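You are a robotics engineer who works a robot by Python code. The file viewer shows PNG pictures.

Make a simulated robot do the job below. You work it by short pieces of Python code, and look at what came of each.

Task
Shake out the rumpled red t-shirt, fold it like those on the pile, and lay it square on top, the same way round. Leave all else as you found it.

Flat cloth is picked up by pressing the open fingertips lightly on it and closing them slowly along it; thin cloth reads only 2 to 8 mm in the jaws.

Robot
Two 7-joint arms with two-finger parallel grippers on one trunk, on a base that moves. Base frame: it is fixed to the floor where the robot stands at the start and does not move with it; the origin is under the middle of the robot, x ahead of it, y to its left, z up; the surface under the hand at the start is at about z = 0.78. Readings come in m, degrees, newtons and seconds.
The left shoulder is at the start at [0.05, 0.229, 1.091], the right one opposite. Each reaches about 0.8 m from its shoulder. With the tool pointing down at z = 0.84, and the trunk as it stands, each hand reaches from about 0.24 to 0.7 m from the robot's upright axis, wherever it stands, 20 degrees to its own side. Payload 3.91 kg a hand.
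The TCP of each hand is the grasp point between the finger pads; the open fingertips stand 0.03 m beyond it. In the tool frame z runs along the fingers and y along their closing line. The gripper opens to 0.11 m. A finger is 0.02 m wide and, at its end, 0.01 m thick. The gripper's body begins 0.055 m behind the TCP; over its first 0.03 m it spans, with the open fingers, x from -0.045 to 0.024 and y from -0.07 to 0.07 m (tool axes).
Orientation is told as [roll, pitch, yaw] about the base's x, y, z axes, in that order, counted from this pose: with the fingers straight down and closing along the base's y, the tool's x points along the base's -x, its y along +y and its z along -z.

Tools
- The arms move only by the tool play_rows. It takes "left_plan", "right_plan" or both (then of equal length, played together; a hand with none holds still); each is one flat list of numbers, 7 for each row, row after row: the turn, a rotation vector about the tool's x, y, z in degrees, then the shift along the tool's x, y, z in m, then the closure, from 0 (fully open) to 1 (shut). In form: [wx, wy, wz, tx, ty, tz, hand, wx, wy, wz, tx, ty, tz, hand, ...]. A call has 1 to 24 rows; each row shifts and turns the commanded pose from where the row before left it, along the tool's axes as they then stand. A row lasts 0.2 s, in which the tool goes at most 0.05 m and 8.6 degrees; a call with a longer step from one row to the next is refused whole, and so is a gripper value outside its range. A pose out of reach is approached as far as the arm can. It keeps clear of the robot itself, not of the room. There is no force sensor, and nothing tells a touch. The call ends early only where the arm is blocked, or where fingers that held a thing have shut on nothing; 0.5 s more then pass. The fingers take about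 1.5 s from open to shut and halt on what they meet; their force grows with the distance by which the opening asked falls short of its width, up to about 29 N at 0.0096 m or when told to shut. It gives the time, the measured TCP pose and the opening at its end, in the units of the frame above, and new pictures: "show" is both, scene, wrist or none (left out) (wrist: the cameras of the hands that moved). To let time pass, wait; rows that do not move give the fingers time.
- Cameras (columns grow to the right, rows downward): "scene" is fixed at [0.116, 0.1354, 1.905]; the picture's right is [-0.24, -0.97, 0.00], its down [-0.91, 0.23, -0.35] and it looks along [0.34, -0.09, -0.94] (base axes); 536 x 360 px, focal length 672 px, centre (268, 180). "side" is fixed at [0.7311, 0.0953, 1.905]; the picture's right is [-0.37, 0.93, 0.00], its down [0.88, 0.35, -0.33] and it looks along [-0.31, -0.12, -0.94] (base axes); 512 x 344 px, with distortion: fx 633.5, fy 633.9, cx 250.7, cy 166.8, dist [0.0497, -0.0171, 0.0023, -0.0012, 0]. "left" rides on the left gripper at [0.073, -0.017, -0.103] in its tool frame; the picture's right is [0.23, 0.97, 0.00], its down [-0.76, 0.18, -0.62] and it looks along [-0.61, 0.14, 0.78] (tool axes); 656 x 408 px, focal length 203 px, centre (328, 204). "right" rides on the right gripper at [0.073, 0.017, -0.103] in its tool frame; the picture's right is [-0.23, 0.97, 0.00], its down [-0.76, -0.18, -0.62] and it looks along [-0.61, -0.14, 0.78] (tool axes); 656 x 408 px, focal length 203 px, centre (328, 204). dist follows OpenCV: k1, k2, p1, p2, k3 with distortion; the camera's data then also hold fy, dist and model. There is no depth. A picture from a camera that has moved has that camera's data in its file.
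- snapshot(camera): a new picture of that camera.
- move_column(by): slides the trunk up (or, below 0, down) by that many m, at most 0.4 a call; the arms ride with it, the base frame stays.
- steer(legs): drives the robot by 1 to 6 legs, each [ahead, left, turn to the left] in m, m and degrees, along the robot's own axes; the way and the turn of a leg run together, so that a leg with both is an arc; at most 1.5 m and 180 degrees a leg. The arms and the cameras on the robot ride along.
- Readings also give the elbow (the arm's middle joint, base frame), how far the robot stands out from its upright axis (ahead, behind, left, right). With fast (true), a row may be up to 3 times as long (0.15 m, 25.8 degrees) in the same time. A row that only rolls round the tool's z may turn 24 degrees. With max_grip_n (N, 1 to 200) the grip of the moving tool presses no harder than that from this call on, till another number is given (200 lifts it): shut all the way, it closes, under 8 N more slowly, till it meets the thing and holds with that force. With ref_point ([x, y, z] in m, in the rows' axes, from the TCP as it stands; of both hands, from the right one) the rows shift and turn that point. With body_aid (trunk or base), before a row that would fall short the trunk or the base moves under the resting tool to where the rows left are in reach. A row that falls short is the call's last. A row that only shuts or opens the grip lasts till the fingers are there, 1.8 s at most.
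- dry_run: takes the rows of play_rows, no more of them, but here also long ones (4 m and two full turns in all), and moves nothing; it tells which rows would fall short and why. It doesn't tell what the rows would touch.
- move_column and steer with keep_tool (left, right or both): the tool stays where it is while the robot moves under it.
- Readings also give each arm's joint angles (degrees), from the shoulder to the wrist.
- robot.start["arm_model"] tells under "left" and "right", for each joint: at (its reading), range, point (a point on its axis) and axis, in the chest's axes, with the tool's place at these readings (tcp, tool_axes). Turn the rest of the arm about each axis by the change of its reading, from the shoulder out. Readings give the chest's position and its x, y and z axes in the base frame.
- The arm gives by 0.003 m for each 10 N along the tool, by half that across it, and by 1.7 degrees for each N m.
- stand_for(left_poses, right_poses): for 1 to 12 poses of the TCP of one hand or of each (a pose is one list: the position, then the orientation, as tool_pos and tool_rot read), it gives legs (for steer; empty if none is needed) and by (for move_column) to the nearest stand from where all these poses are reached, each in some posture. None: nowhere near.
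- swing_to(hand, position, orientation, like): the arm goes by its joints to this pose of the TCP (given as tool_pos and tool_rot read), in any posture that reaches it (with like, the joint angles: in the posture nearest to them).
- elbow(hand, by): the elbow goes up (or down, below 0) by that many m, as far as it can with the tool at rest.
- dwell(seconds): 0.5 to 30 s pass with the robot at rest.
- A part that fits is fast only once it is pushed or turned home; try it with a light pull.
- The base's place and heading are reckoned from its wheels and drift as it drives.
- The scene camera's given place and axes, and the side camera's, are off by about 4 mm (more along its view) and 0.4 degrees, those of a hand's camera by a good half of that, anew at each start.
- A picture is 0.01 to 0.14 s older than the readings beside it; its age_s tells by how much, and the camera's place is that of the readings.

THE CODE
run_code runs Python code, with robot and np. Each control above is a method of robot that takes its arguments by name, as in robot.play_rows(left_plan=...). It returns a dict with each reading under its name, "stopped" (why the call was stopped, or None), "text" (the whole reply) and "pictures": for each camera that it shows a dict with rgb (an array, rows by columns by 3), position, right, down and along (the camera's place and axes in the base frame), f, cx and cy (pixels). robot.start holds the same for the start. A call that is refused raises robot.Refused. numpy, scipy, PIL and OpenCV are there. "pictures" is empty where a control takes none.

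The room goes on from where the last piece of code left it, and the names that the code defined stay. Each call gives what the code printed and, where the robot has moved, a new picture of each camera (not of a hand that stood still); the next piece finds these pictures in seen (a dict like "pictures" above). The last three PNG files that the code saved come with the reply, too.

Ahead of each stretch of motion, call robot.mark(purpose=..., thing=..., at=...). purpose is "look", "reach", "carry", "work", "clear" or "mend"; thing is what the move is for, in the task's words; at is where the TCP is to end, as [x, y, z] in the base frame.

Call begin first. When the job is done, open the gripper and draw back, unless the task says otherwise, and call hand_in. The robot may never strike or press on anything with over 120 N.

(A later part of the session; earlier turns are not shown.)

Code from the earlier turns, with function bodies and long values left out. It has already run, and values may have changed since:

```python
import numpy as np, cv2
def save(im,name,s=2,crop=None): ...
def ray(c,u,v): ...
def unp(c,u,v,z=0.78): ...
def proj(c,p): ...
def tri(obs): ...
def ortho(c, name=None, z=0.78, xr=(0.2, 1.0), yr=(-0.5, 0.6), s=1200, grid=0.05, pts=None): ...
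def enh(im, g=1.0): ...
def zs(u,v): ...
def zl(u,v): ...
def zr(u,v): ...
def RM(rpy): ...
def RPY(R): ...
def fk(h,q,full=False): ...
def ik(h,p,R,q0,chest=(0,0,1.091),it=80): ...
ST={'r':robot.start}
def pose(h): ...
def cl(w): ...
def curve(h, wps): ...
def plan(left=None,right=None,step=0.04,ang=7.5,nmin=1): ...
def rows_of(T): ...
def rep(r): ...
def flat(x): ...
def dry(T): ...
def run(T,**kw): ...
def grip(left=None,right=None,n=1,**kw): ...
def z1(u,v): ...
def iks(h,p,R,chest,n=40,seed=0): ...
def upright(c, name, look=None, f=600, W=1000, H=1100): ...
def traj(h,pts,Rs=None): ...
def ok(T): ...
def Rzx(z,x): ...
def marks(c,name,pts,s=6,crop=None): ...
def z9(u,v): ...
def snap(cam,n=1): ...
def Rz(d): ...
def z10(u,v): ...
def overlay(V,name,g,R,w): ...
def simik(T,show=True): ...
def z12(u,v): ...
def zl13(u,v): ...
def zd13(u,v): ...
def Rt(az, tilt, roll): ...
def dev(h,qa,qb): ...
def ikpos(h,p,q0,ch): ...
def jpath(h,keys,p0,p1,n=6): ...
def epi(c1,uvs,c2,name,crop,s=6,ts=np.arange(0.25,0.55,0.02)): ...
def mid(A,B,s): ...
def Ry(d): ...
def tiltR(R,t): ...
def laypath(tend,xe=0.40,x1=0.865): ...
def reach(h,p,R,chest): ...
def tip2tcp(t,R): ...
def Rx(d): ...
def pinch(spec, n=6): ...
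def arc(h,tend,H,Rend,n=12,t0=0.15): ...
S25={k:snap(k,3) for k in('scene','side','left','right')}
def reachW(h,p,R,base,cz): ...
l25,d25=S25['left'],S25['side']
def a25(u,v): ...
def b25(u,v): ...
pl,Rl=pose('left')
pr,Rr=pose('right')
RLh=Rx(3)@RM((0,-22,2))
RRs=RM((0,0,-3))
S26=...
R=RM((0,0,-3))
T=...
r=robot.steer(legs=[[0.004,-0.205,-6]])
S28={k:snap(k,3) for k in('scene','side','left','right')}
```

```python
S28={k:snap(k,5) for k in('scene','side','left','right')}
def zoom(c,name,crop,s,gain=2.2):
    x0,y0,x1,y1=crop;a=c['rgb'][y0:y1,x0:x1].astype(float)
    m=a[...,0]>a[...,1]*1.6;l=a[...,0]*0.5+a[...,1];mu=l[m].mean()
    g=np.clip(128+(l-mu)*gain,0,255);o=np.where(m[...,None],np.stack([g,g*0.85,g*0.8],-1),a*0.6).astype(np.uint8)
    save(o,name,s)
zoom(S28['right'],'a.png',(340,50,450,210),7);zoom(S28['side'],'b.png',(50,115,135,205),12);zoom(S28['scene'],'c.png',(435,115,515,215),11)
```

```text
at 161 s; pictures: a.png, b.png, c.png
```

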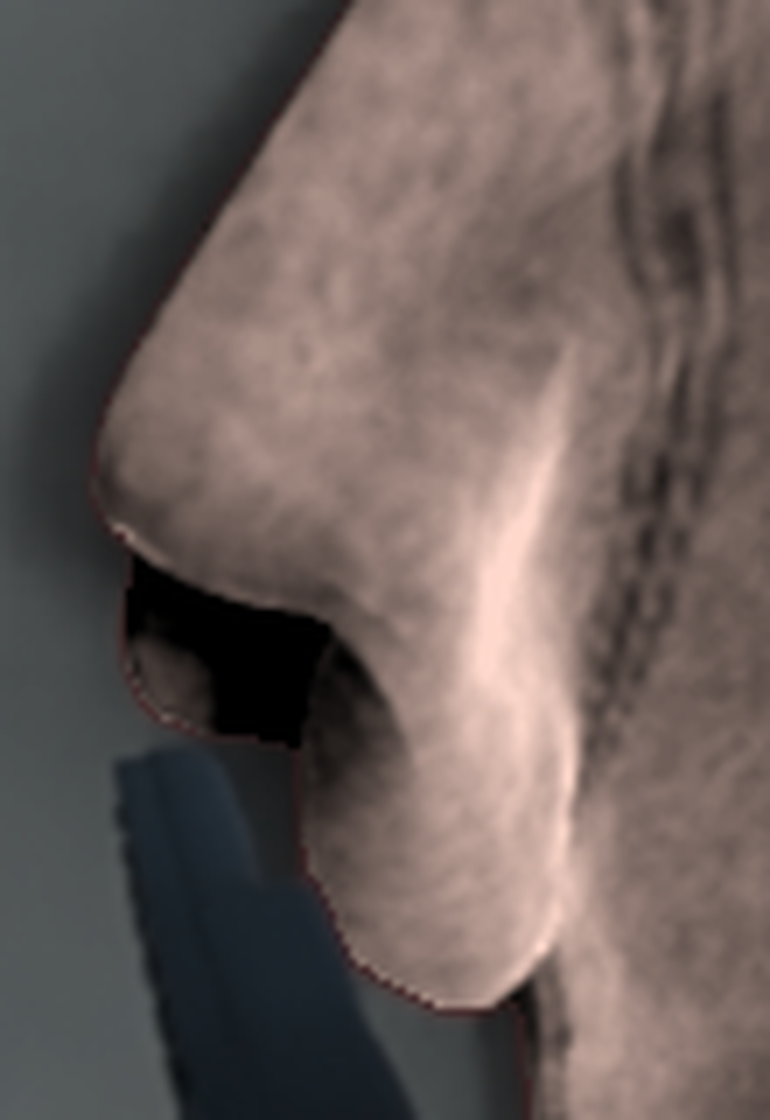

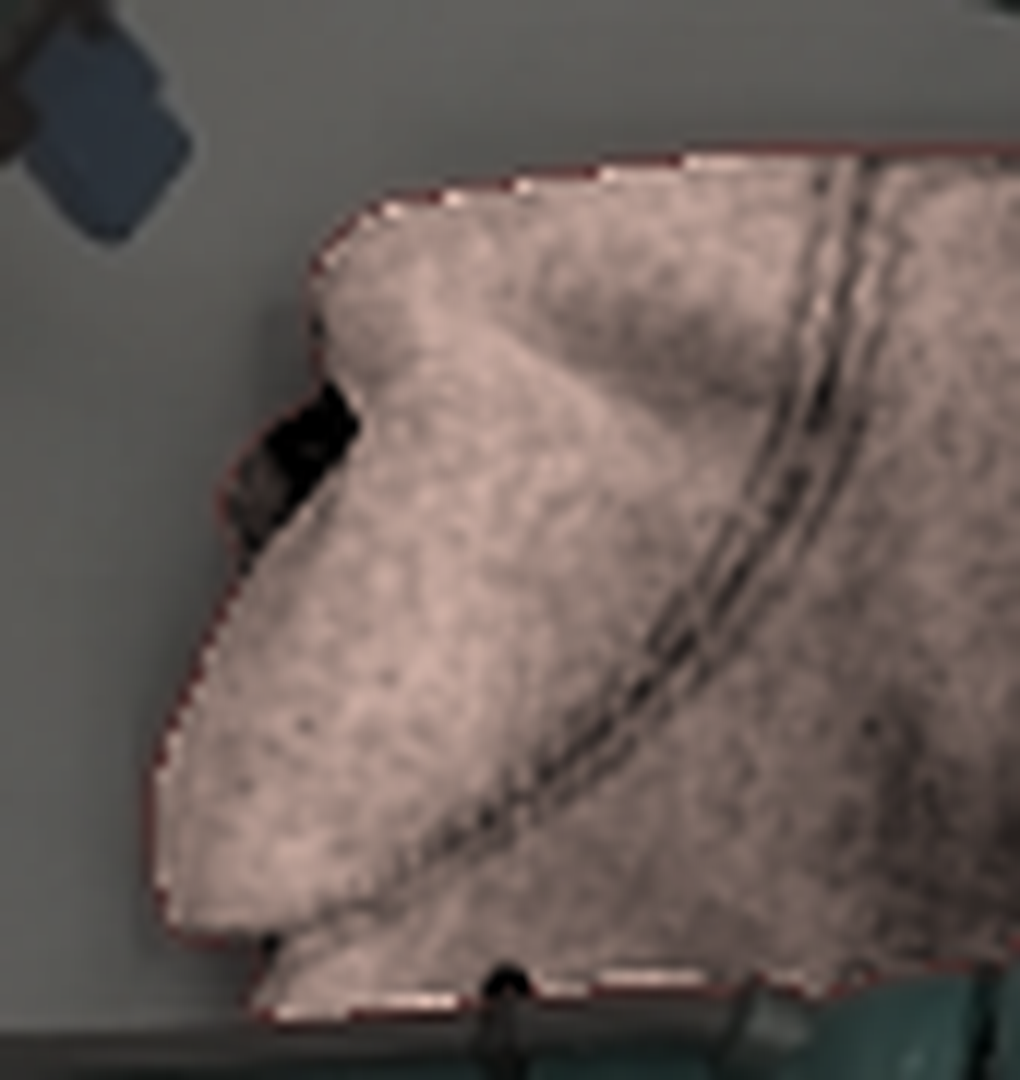

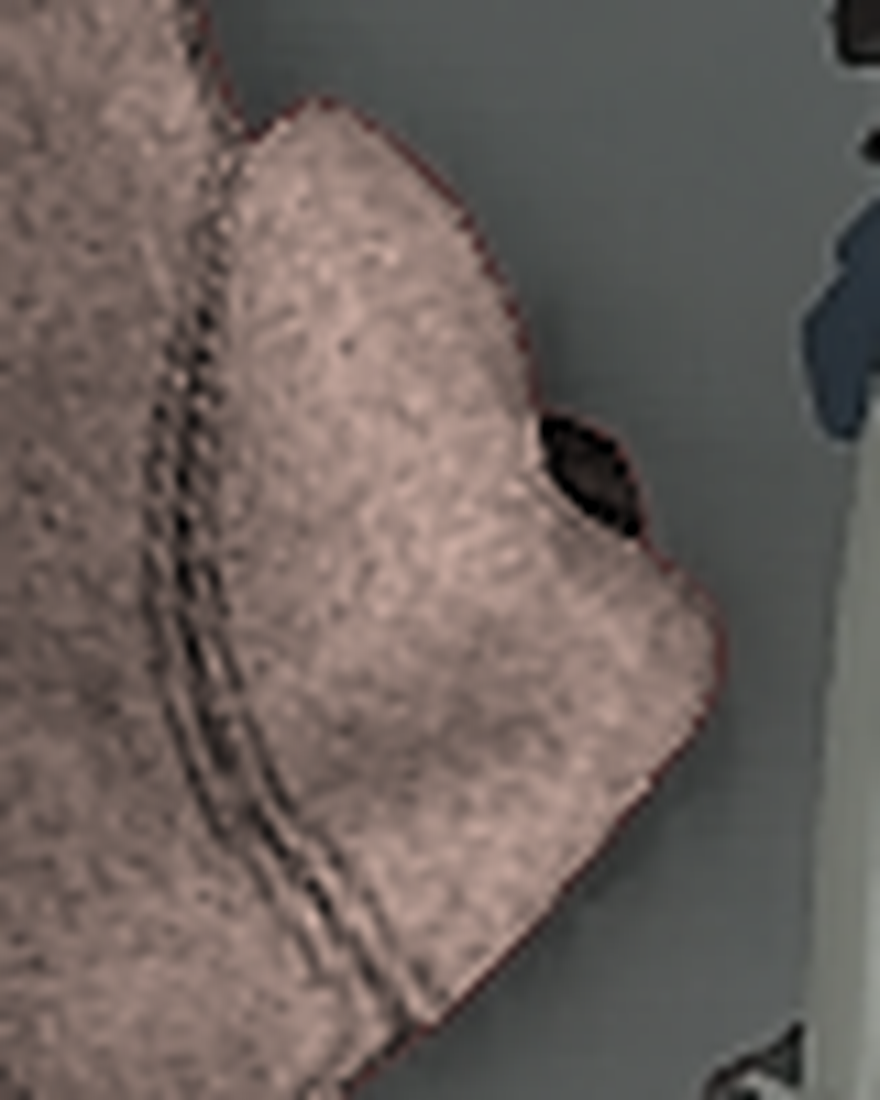

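```python
OFF={'left':np.zeros(3),'right':np.zeros(3)}
RRs=RM((0,0,-3));RLh=Rx(3)@RM((0,-22,-3))
tR=np.array([0.472,-0.380,0.7815]);tL=np.array([0.803,-0.344,0.7835])
T=plan(right=[(tip2tcp(tR+[0,-0.004,0.04],RRs),RRs,cl(0.034)),(tip2tcp(tR,RRs),)],left=[(tip2tcp(tL+[0,0,0.035],RLh),RLh,cl(0.036)),(tip2tcp(tL,RLh),)],step=0.016)
if ok(T):
    robot.mark(purpose='reach',thing='right sleeve and right hem corner of the red t-shirt',at=list(tip2tcp(tL,RLh)))
    run(T)
    for h in T:OFF[h]=T[h][0][-1]-pose(h)[0]
    S29={k:snap(k,1) for k in('left','right')}
    save(S29['left']['rgb'],'a.png',4,(200,40,460,250));save(S29['right']['rgb'],'b.png',4,(200,40,460,250))
```

```text
8 rows: every row is in reach
t 163.3 stopped None base [0.1599, -0.253, -5.7] chest [0.1591, -0.2512, 1.0722]
  left [0.7915, -0.3444, 0.8145] [3.4, -21.9, -4.2] w 0.0361 q [83.8, -9.1, -97.9, 37.4, 72.0, -69.8, 54.1]
  right [0.4711, -0.3807, 0.8122] [0.1, 0.1, -3.2] w 0.0356 q [70.8, 36.3, -85.0, 126.1, 73.8, -93.7, 85.9]
  err left [-0.0003  0.0005  0.0032]
  err right [-0.0009 -0.0007  0.0007]
at 163 s; pictures: scene, right, left, side, a.png, b.png
```

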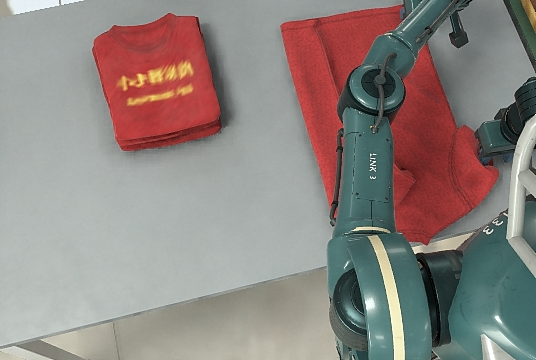

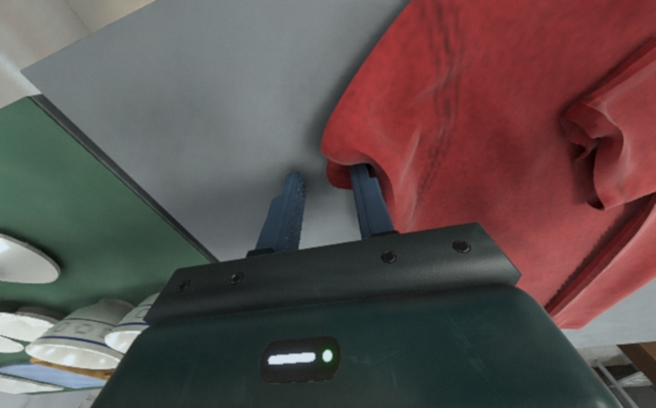

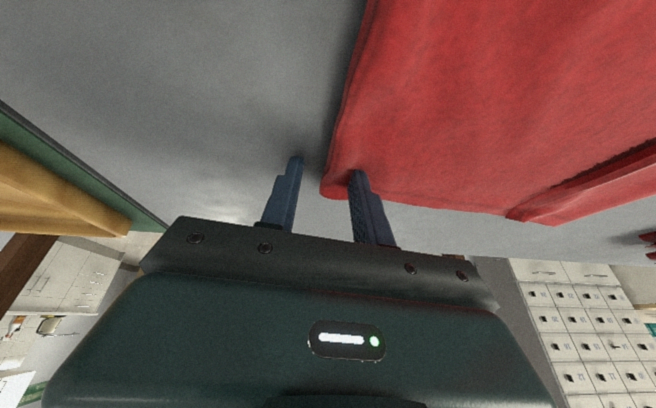

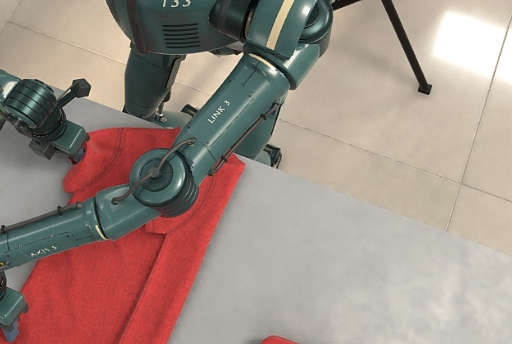

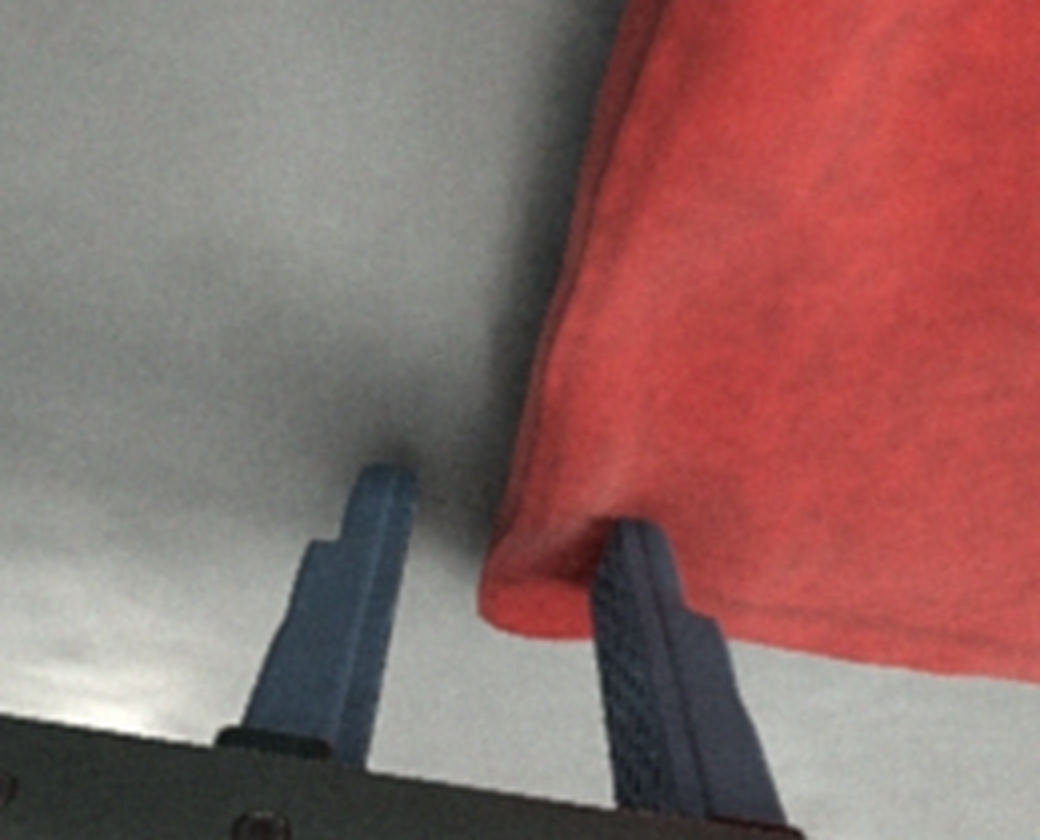

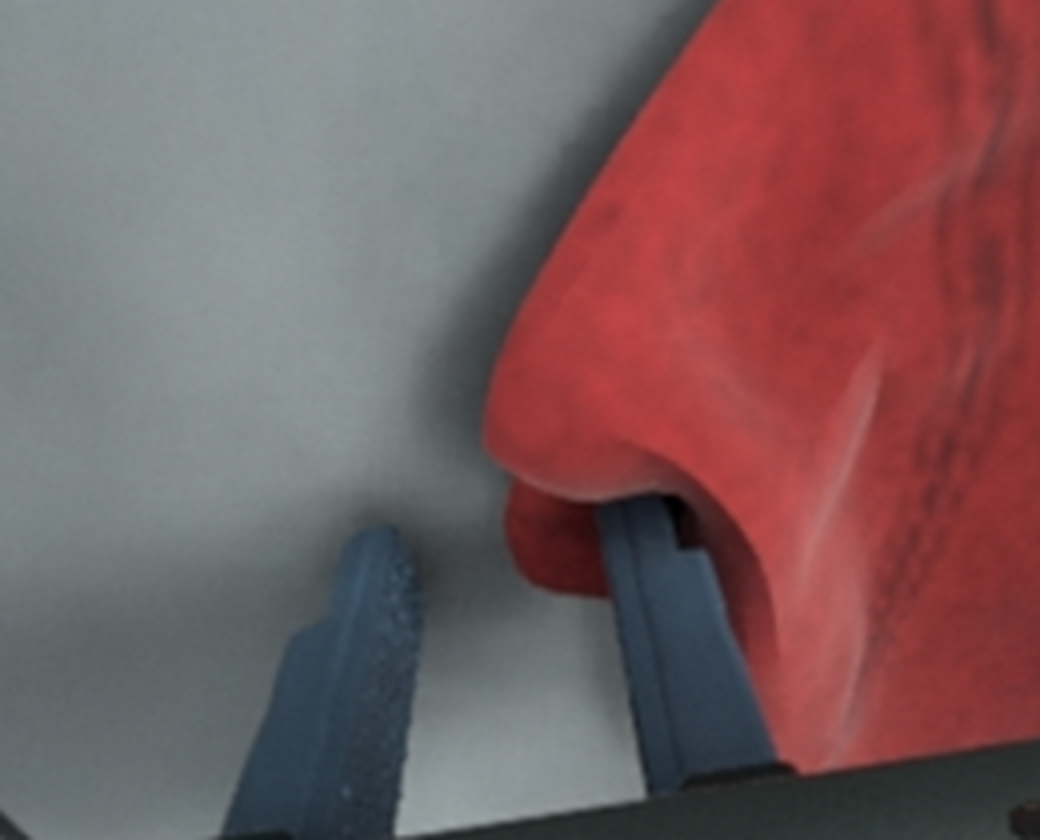

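```python
ey=RM((0,0,-3))[:,1]
pinch({'left':(0.015*ey,0.0),'right':(0.014*ey,-0.001)})
OFF['right']=OFF['right']+[0,0,-0.001]
S30={k:snap(k,1) for k in('left','right')}
save(S30['left']['rgb'],'a.png',4,(200,40,460,250));save(S30['right']['rgb'],'b.png',4,(200,40,460,250))
```

```text
t 165.4 stopped None base [0.16, -0.253, -5.7] chest [0.1592, -0.2516, 1.0721]
  left [0.7926, -0.3325, 0.8151] [2.8, -22.1, -4.1] w 0.0025 q [84.1, -5.5, -97.7, 42.4, 71.4, -69.6, 55.6]
  right [0.4719, -0.3667, 0.8121] [0.2, -0.2, -3.2] w 0.002 q [70.7, 33.4, -85.2, 125.1, 73.3, -94.1, 87.8]
  err left [ 0.0003 -0.0031  0.0006]
  err right [0.0001 0.     0.0009]
at 165 s; pictures: scene, right, left, side, a.png, b.png
```

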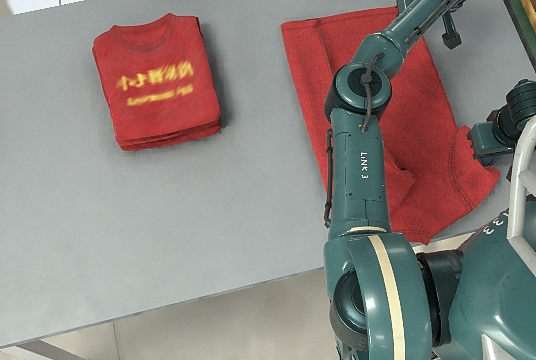

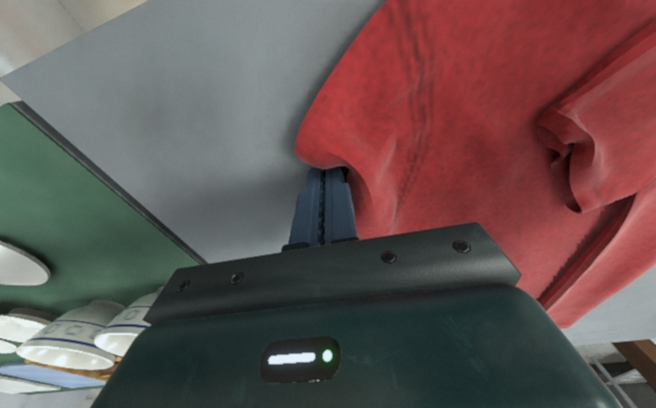

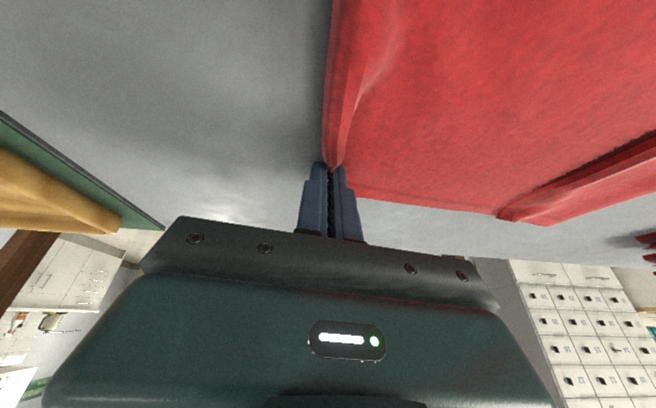

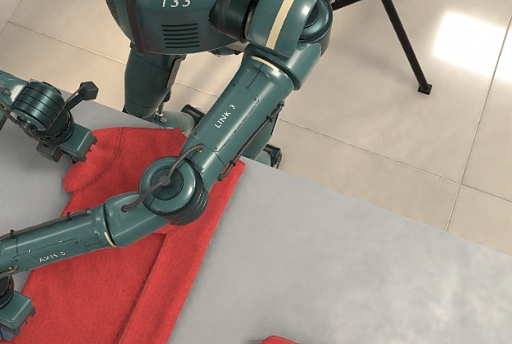

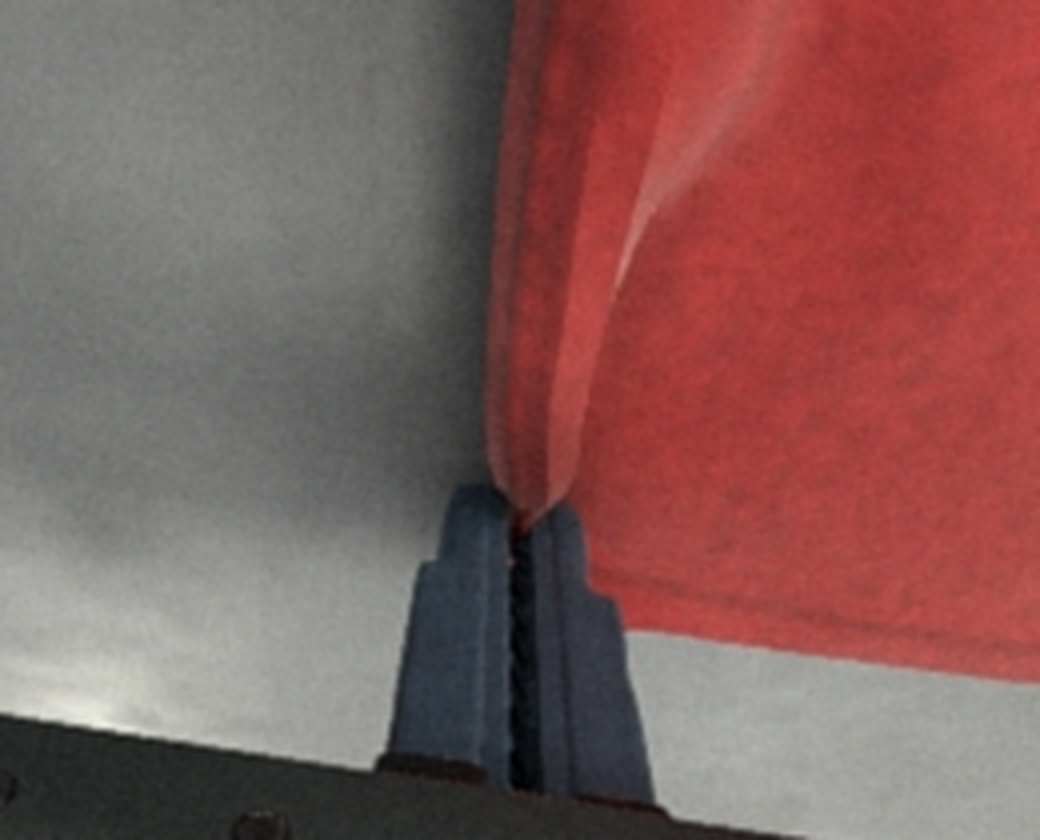

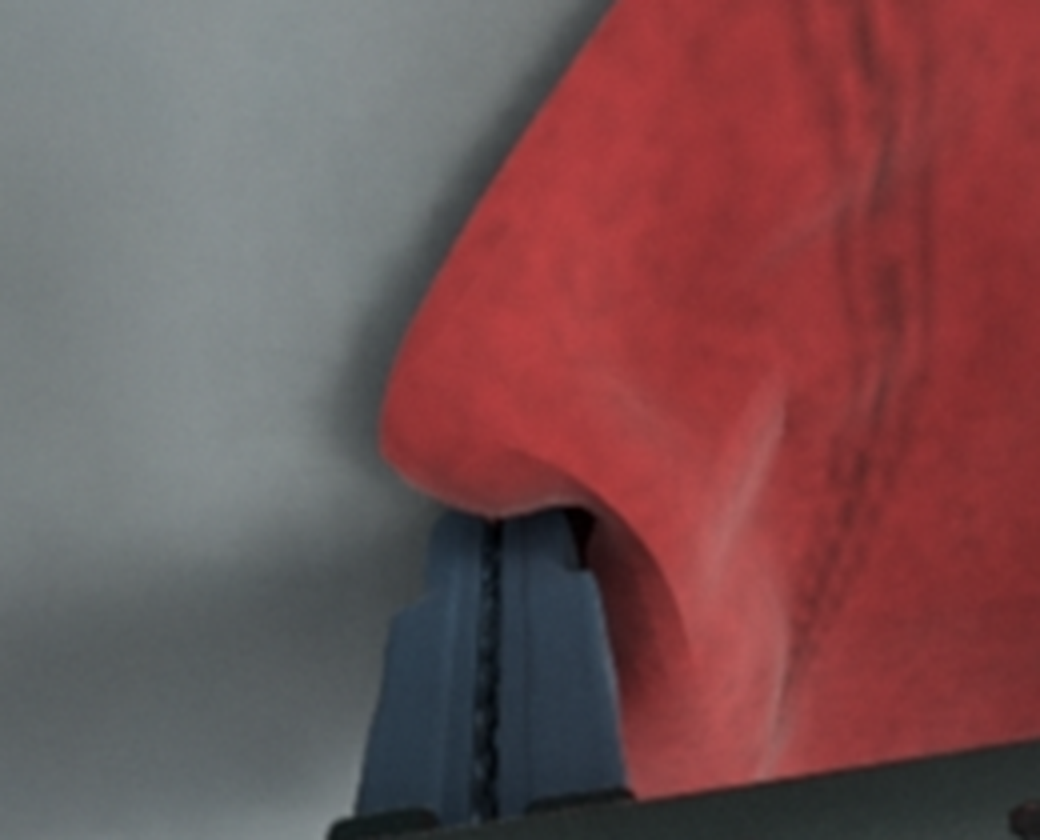

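```python
pr,Rr=pose('right')
robot.mark(purpose='work',thing='fold the right side of the red t-shirt over its back',at=[0.49,-0.15,0.83])
T=plan(right=[(pr+[0.003,-0.012,0.012],Rr),(pr+[0.010,-0.017,0.035],Rr)],step=0.012)
run(T)
S31={k:snap(k,2) for k in('side','right','scene')}
save(S31['right']['rgb'],'a.png',4,(240,10,520,250));save(S31['side']['rgb'],'b.png',8,(20,90,170,220))
```

```text
t 167.4 stopped None base [0.16, -0.253, -5.7] chest [0.1593, -0.2516, 1.0721]
  left [0.7926, -0.3324, 0.8151] [2.8, -22.0, -4.0] w 0.0025 q [84.1, -5.5, -97.7, 42.4, 71.5, -69.6, 55.6]
  right [0.4828, -0.3829, 0.8454] [0.2, -0.2, -3.2] w 0.002 q [74.1, 36.1, -81.2, 125.4, 79.0, -96.6, 85.1]
  err right [ 0.0009  0.0008 -0.0017]
at 167 s; pictures: scene, right, side, a.png, b.png
```

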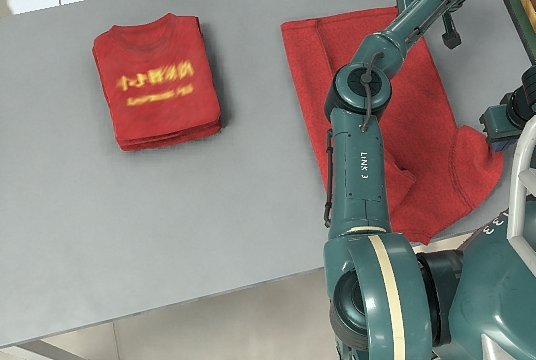

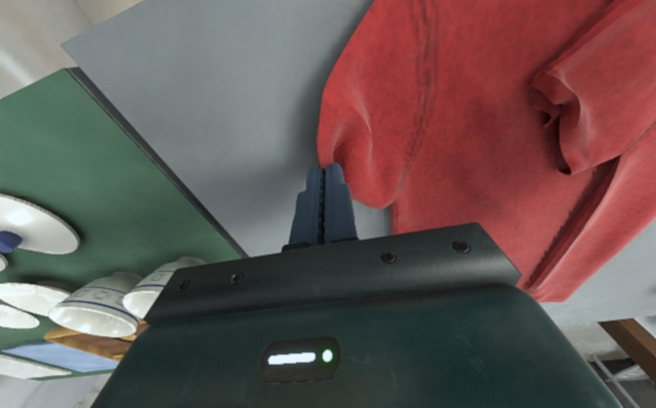

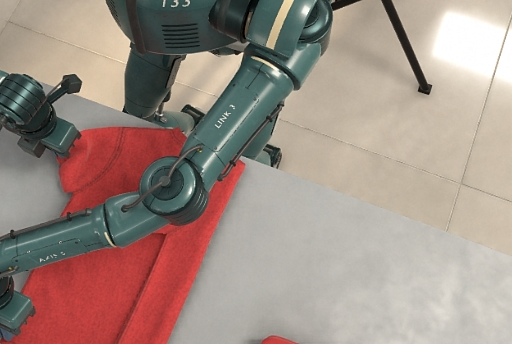

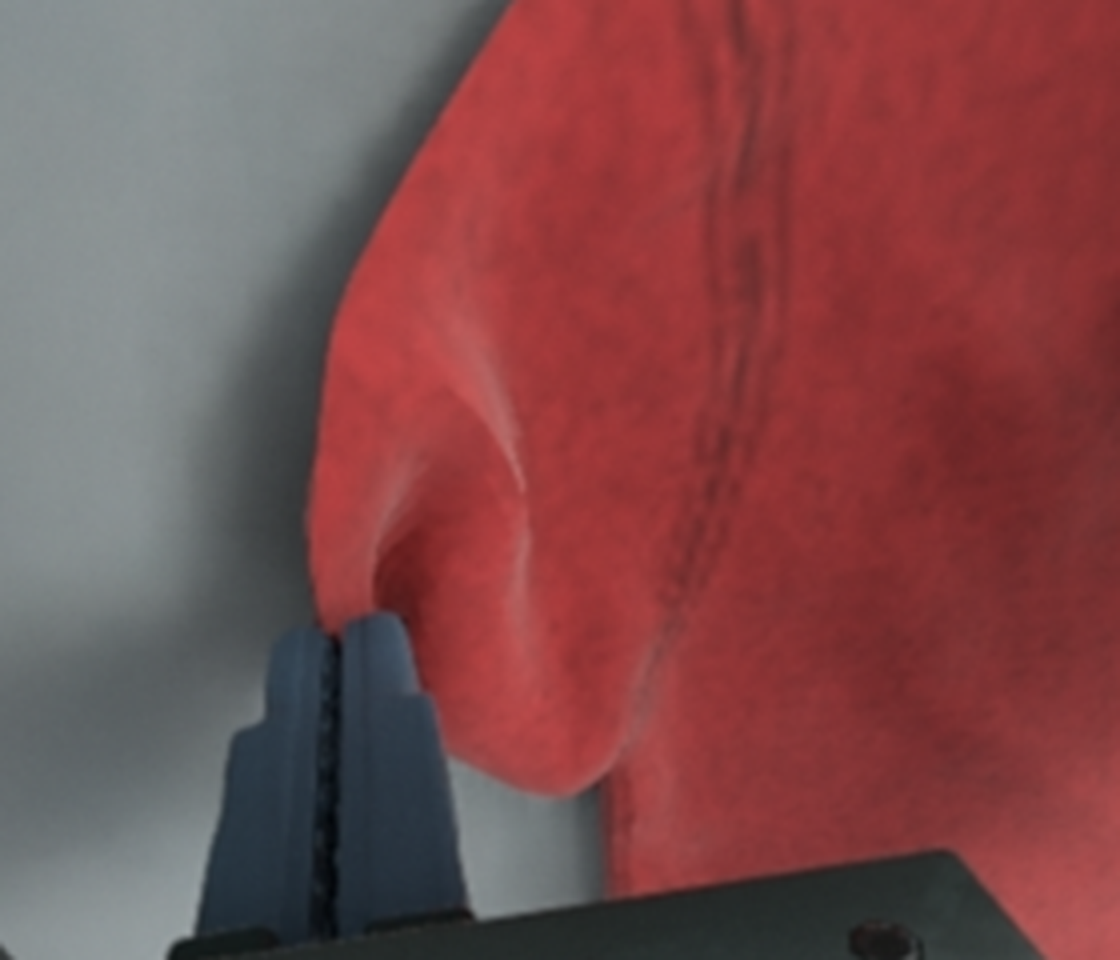

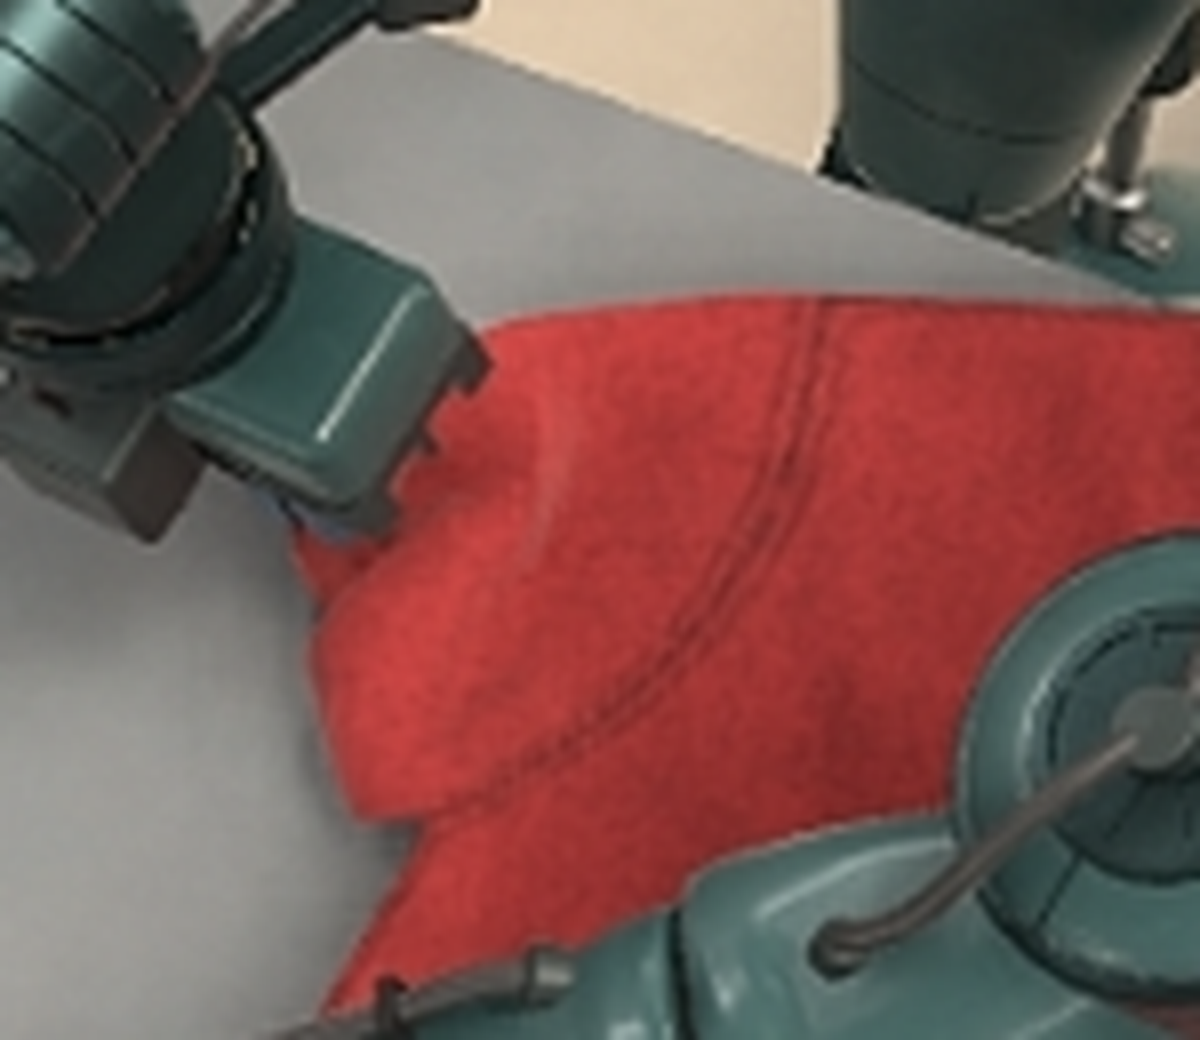

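```python
def pose(h):
    r=ST['r'];return np.array(r[h+'_tool_pos'],float)+OFF[h],RM(r[h+'_tool_rot'])
OFF={'left':np.array([0,0.0026,-0.0038]),'right':np.zeros(3)}
pl,Rl=pose('left');pr,Rr=pose('right')
T=plan(right=arc('right',(0.495,-0.137,0.80),0.092,Rx(-8)@Rr),left=arc('left',(0.810,-0.219,0.80),0.038,Rx(-52)@Rl),step=0.02,ang=5)
if ok(T):
    run(T);OFF={'left':np.zeros(3),'right':np.zeros(3)}
    S32={k:snap(k,2) for k in('scene','side','left','right')}
    ortho(S32['scene'],'a.png',z=0.79,xr=(0.3,0.95),yr=(-0.45,0.2),s=1700);ortho(S32['side'],'b.png',z=0.79,xr=(0.3,0.95),yr=(-0.45,0.2),s=1700)
    ortho(S32['right'],'c.png',z=0.79,xr=(0.34,0.60),yr=(-0.32,0.0),s=3500,grid=0.02)
```

```text
18 rows: every row is in reach
t 171.5 stopped None base [0.16, -0.253, -5.7] chest [0.1597, -0.2516, 1.0719]
  left [0.7989, -0.1978, 0.8196] [-51.8, -16.3, 15.2] w 0.0025 q [64.9, 36.4, -73.8, 72.5, 101.1, -37.2, 30.8]
  right [0.4941, -0.1335, 0.829] [-7.8, -0.5, -2.9] w 0.002 q [85.2, -16.7, -95.9, 81.0, 86.3, -92.6, 95.2]
  err left [ 0.0002 -0.0003  0.002 ]
  err right [-0.0008 -0.0006 -0.0007]
at 172 s; pictures: scene, right, left, side, a.png, b.png, c.png
```

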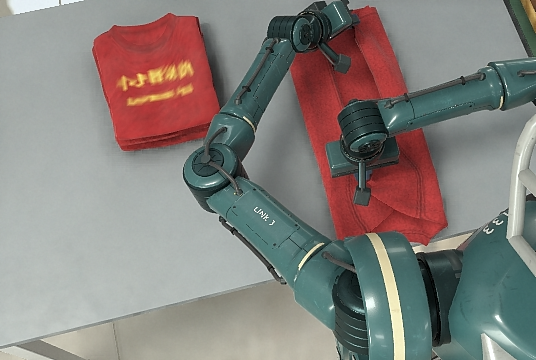

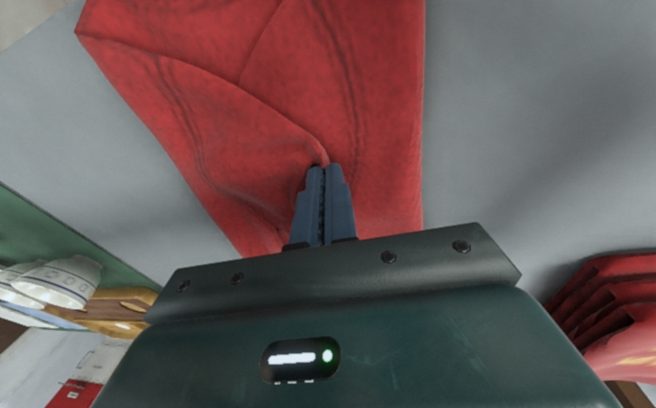

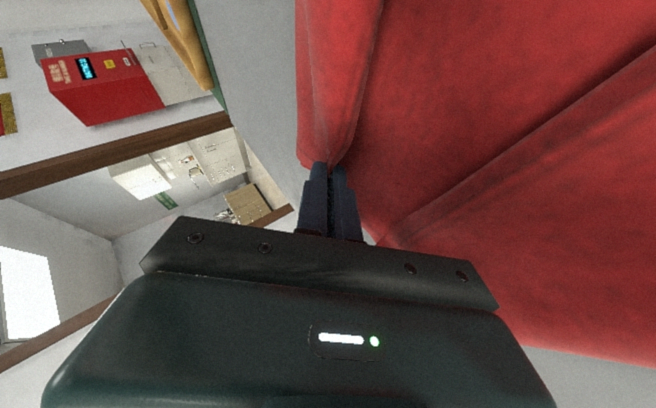

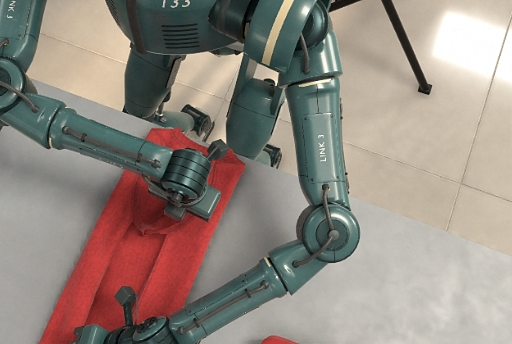

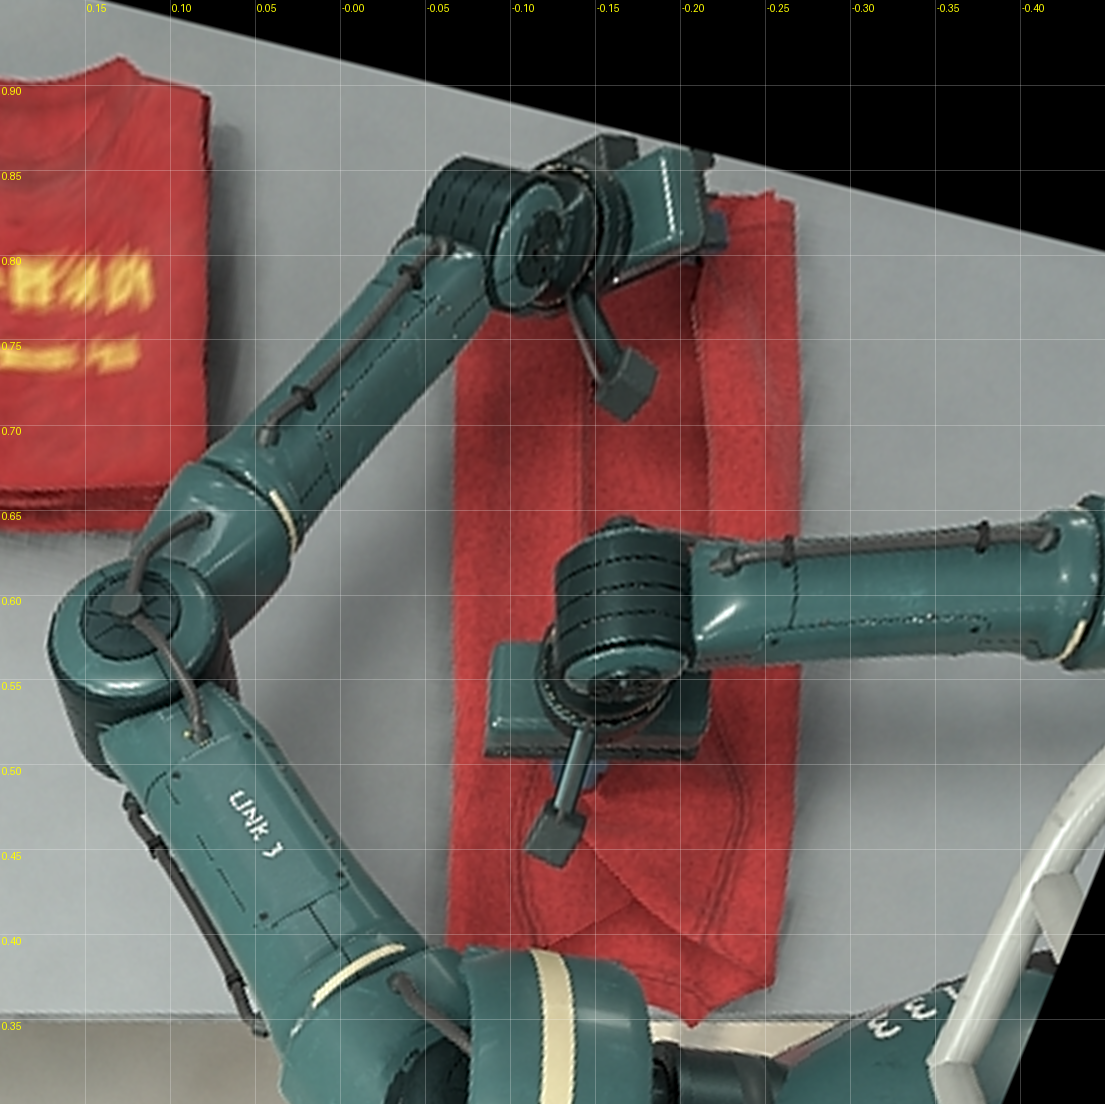

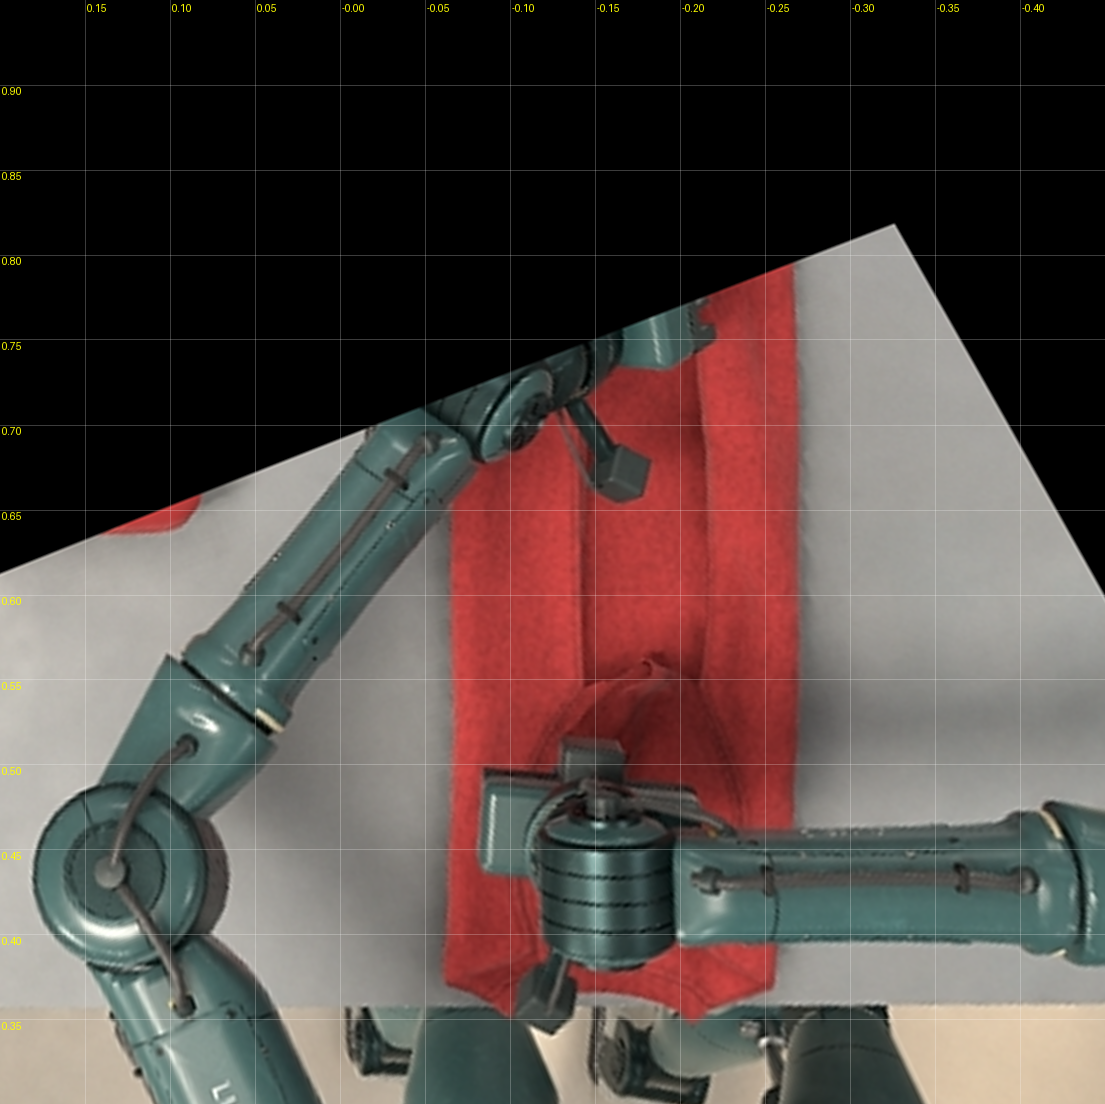

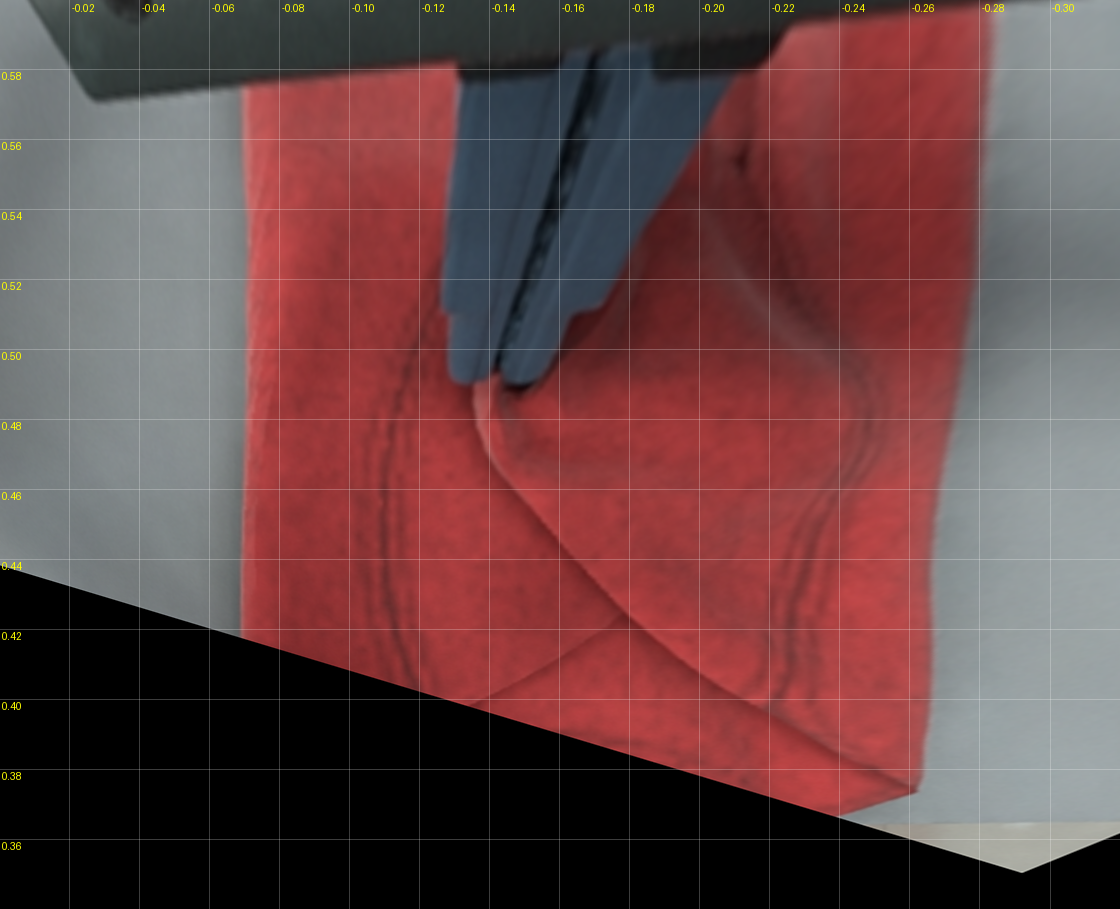

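```python
pr,Rr=pose('right');R2=RM((-4,0,-3))
T=plan(right=[(tip2tcp((0.472,-0.106,0.799),R2),R2)],step=0.012)
if ok(T):
    run(T)
    S33={k:snap(k,2) for k in('scene','side')}
    ortho(S33['scene'],'a.png',z=0.79,xr=(0.3,0.95),yr=(-0.45,0.2),s=1700)
    pl,Rl=pose('left');pr,Rr=pose('right')
    robot.mark(purpose='clear',thing='folded right side of the red t-shirt',at=list(pr+[0,0,0.06]))
    T={};up=np.array([0,0,1.])
    for h,p0,R,sd in(('left',pl,Rl,np.zeros(3)),('right',pr,Rr,np.array([0,0.003,0]))):
        z=R[:,2]
        pts=[p0,p0+0.003*up+sd,p0+0.005*up+sd,p0+0.006*up+sd,p0+0.006*up-0.012*z+sd,p0+0.008*up-0.03*z+sd,p0+0.015*up-0.05*z]
        T[h]=(np.array(pts),np.array([R]*len(pts)),np.array([1,cl(0.012),cl(0.02),cl(0.022),cl(0.022),cl(0.024),cl(0.028)]))
    if ok(T):run(T)
    S34={k:snap(k,3) for k in('scene','side','right','left')}
    ortho(S34['right'],'c.png',z=0.79,xr=(0.34,0.60),yr=(-0.32,0.0),s=3500,grid=0.02)
```

```text
4 rows: every row is in reach
t 172.8 stopped None base [0.16, -0.253, -5.7] chest [0.1599, -0.2514, 1.0719]
  left [0.7988, -0.198, 0.8191] [-51.8, -16.3, 15.2] w 0.0025 q [64.9, 36.3, -73.8, 72.4, 101.1, -37.3, 30.9]
  right [0.4717, -0.103, 0.8289] [-4.1, 0.0, -2.9] w 0.002 q [83.7, -19.9, -94.8, 80.8, 85.2, -90.4, 98.1]
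  err right [-0.0004  0.0009 -0.    ]
6 rows: every row is in reach
t 174.6 stopped None base [0.16, -0.253, -5.7] chest [0.1598, -0.2514, 1.0721]
  left [0.7795, -0.1625, 0.8637] [-51.6, -16.3, 15.1] w 0.0277 q [68.2, 45.2, -73.9, 82.3, 102.0, -40.0, 35.1]
  right [0.472, -0.1, 0.8934] [-4.0, 0.0, -2.9] w 0.0277 q [89.2, -20.5, -87.4, 80.8, 89.4, -96.7, 98.3]
  err left [-0.0006 -0.0001 -0.0001]
  err right [ 0.0001 -0.0006 -0.0004]
at 175 s; pictures: scene, right, left, side, a.png, c.png
```

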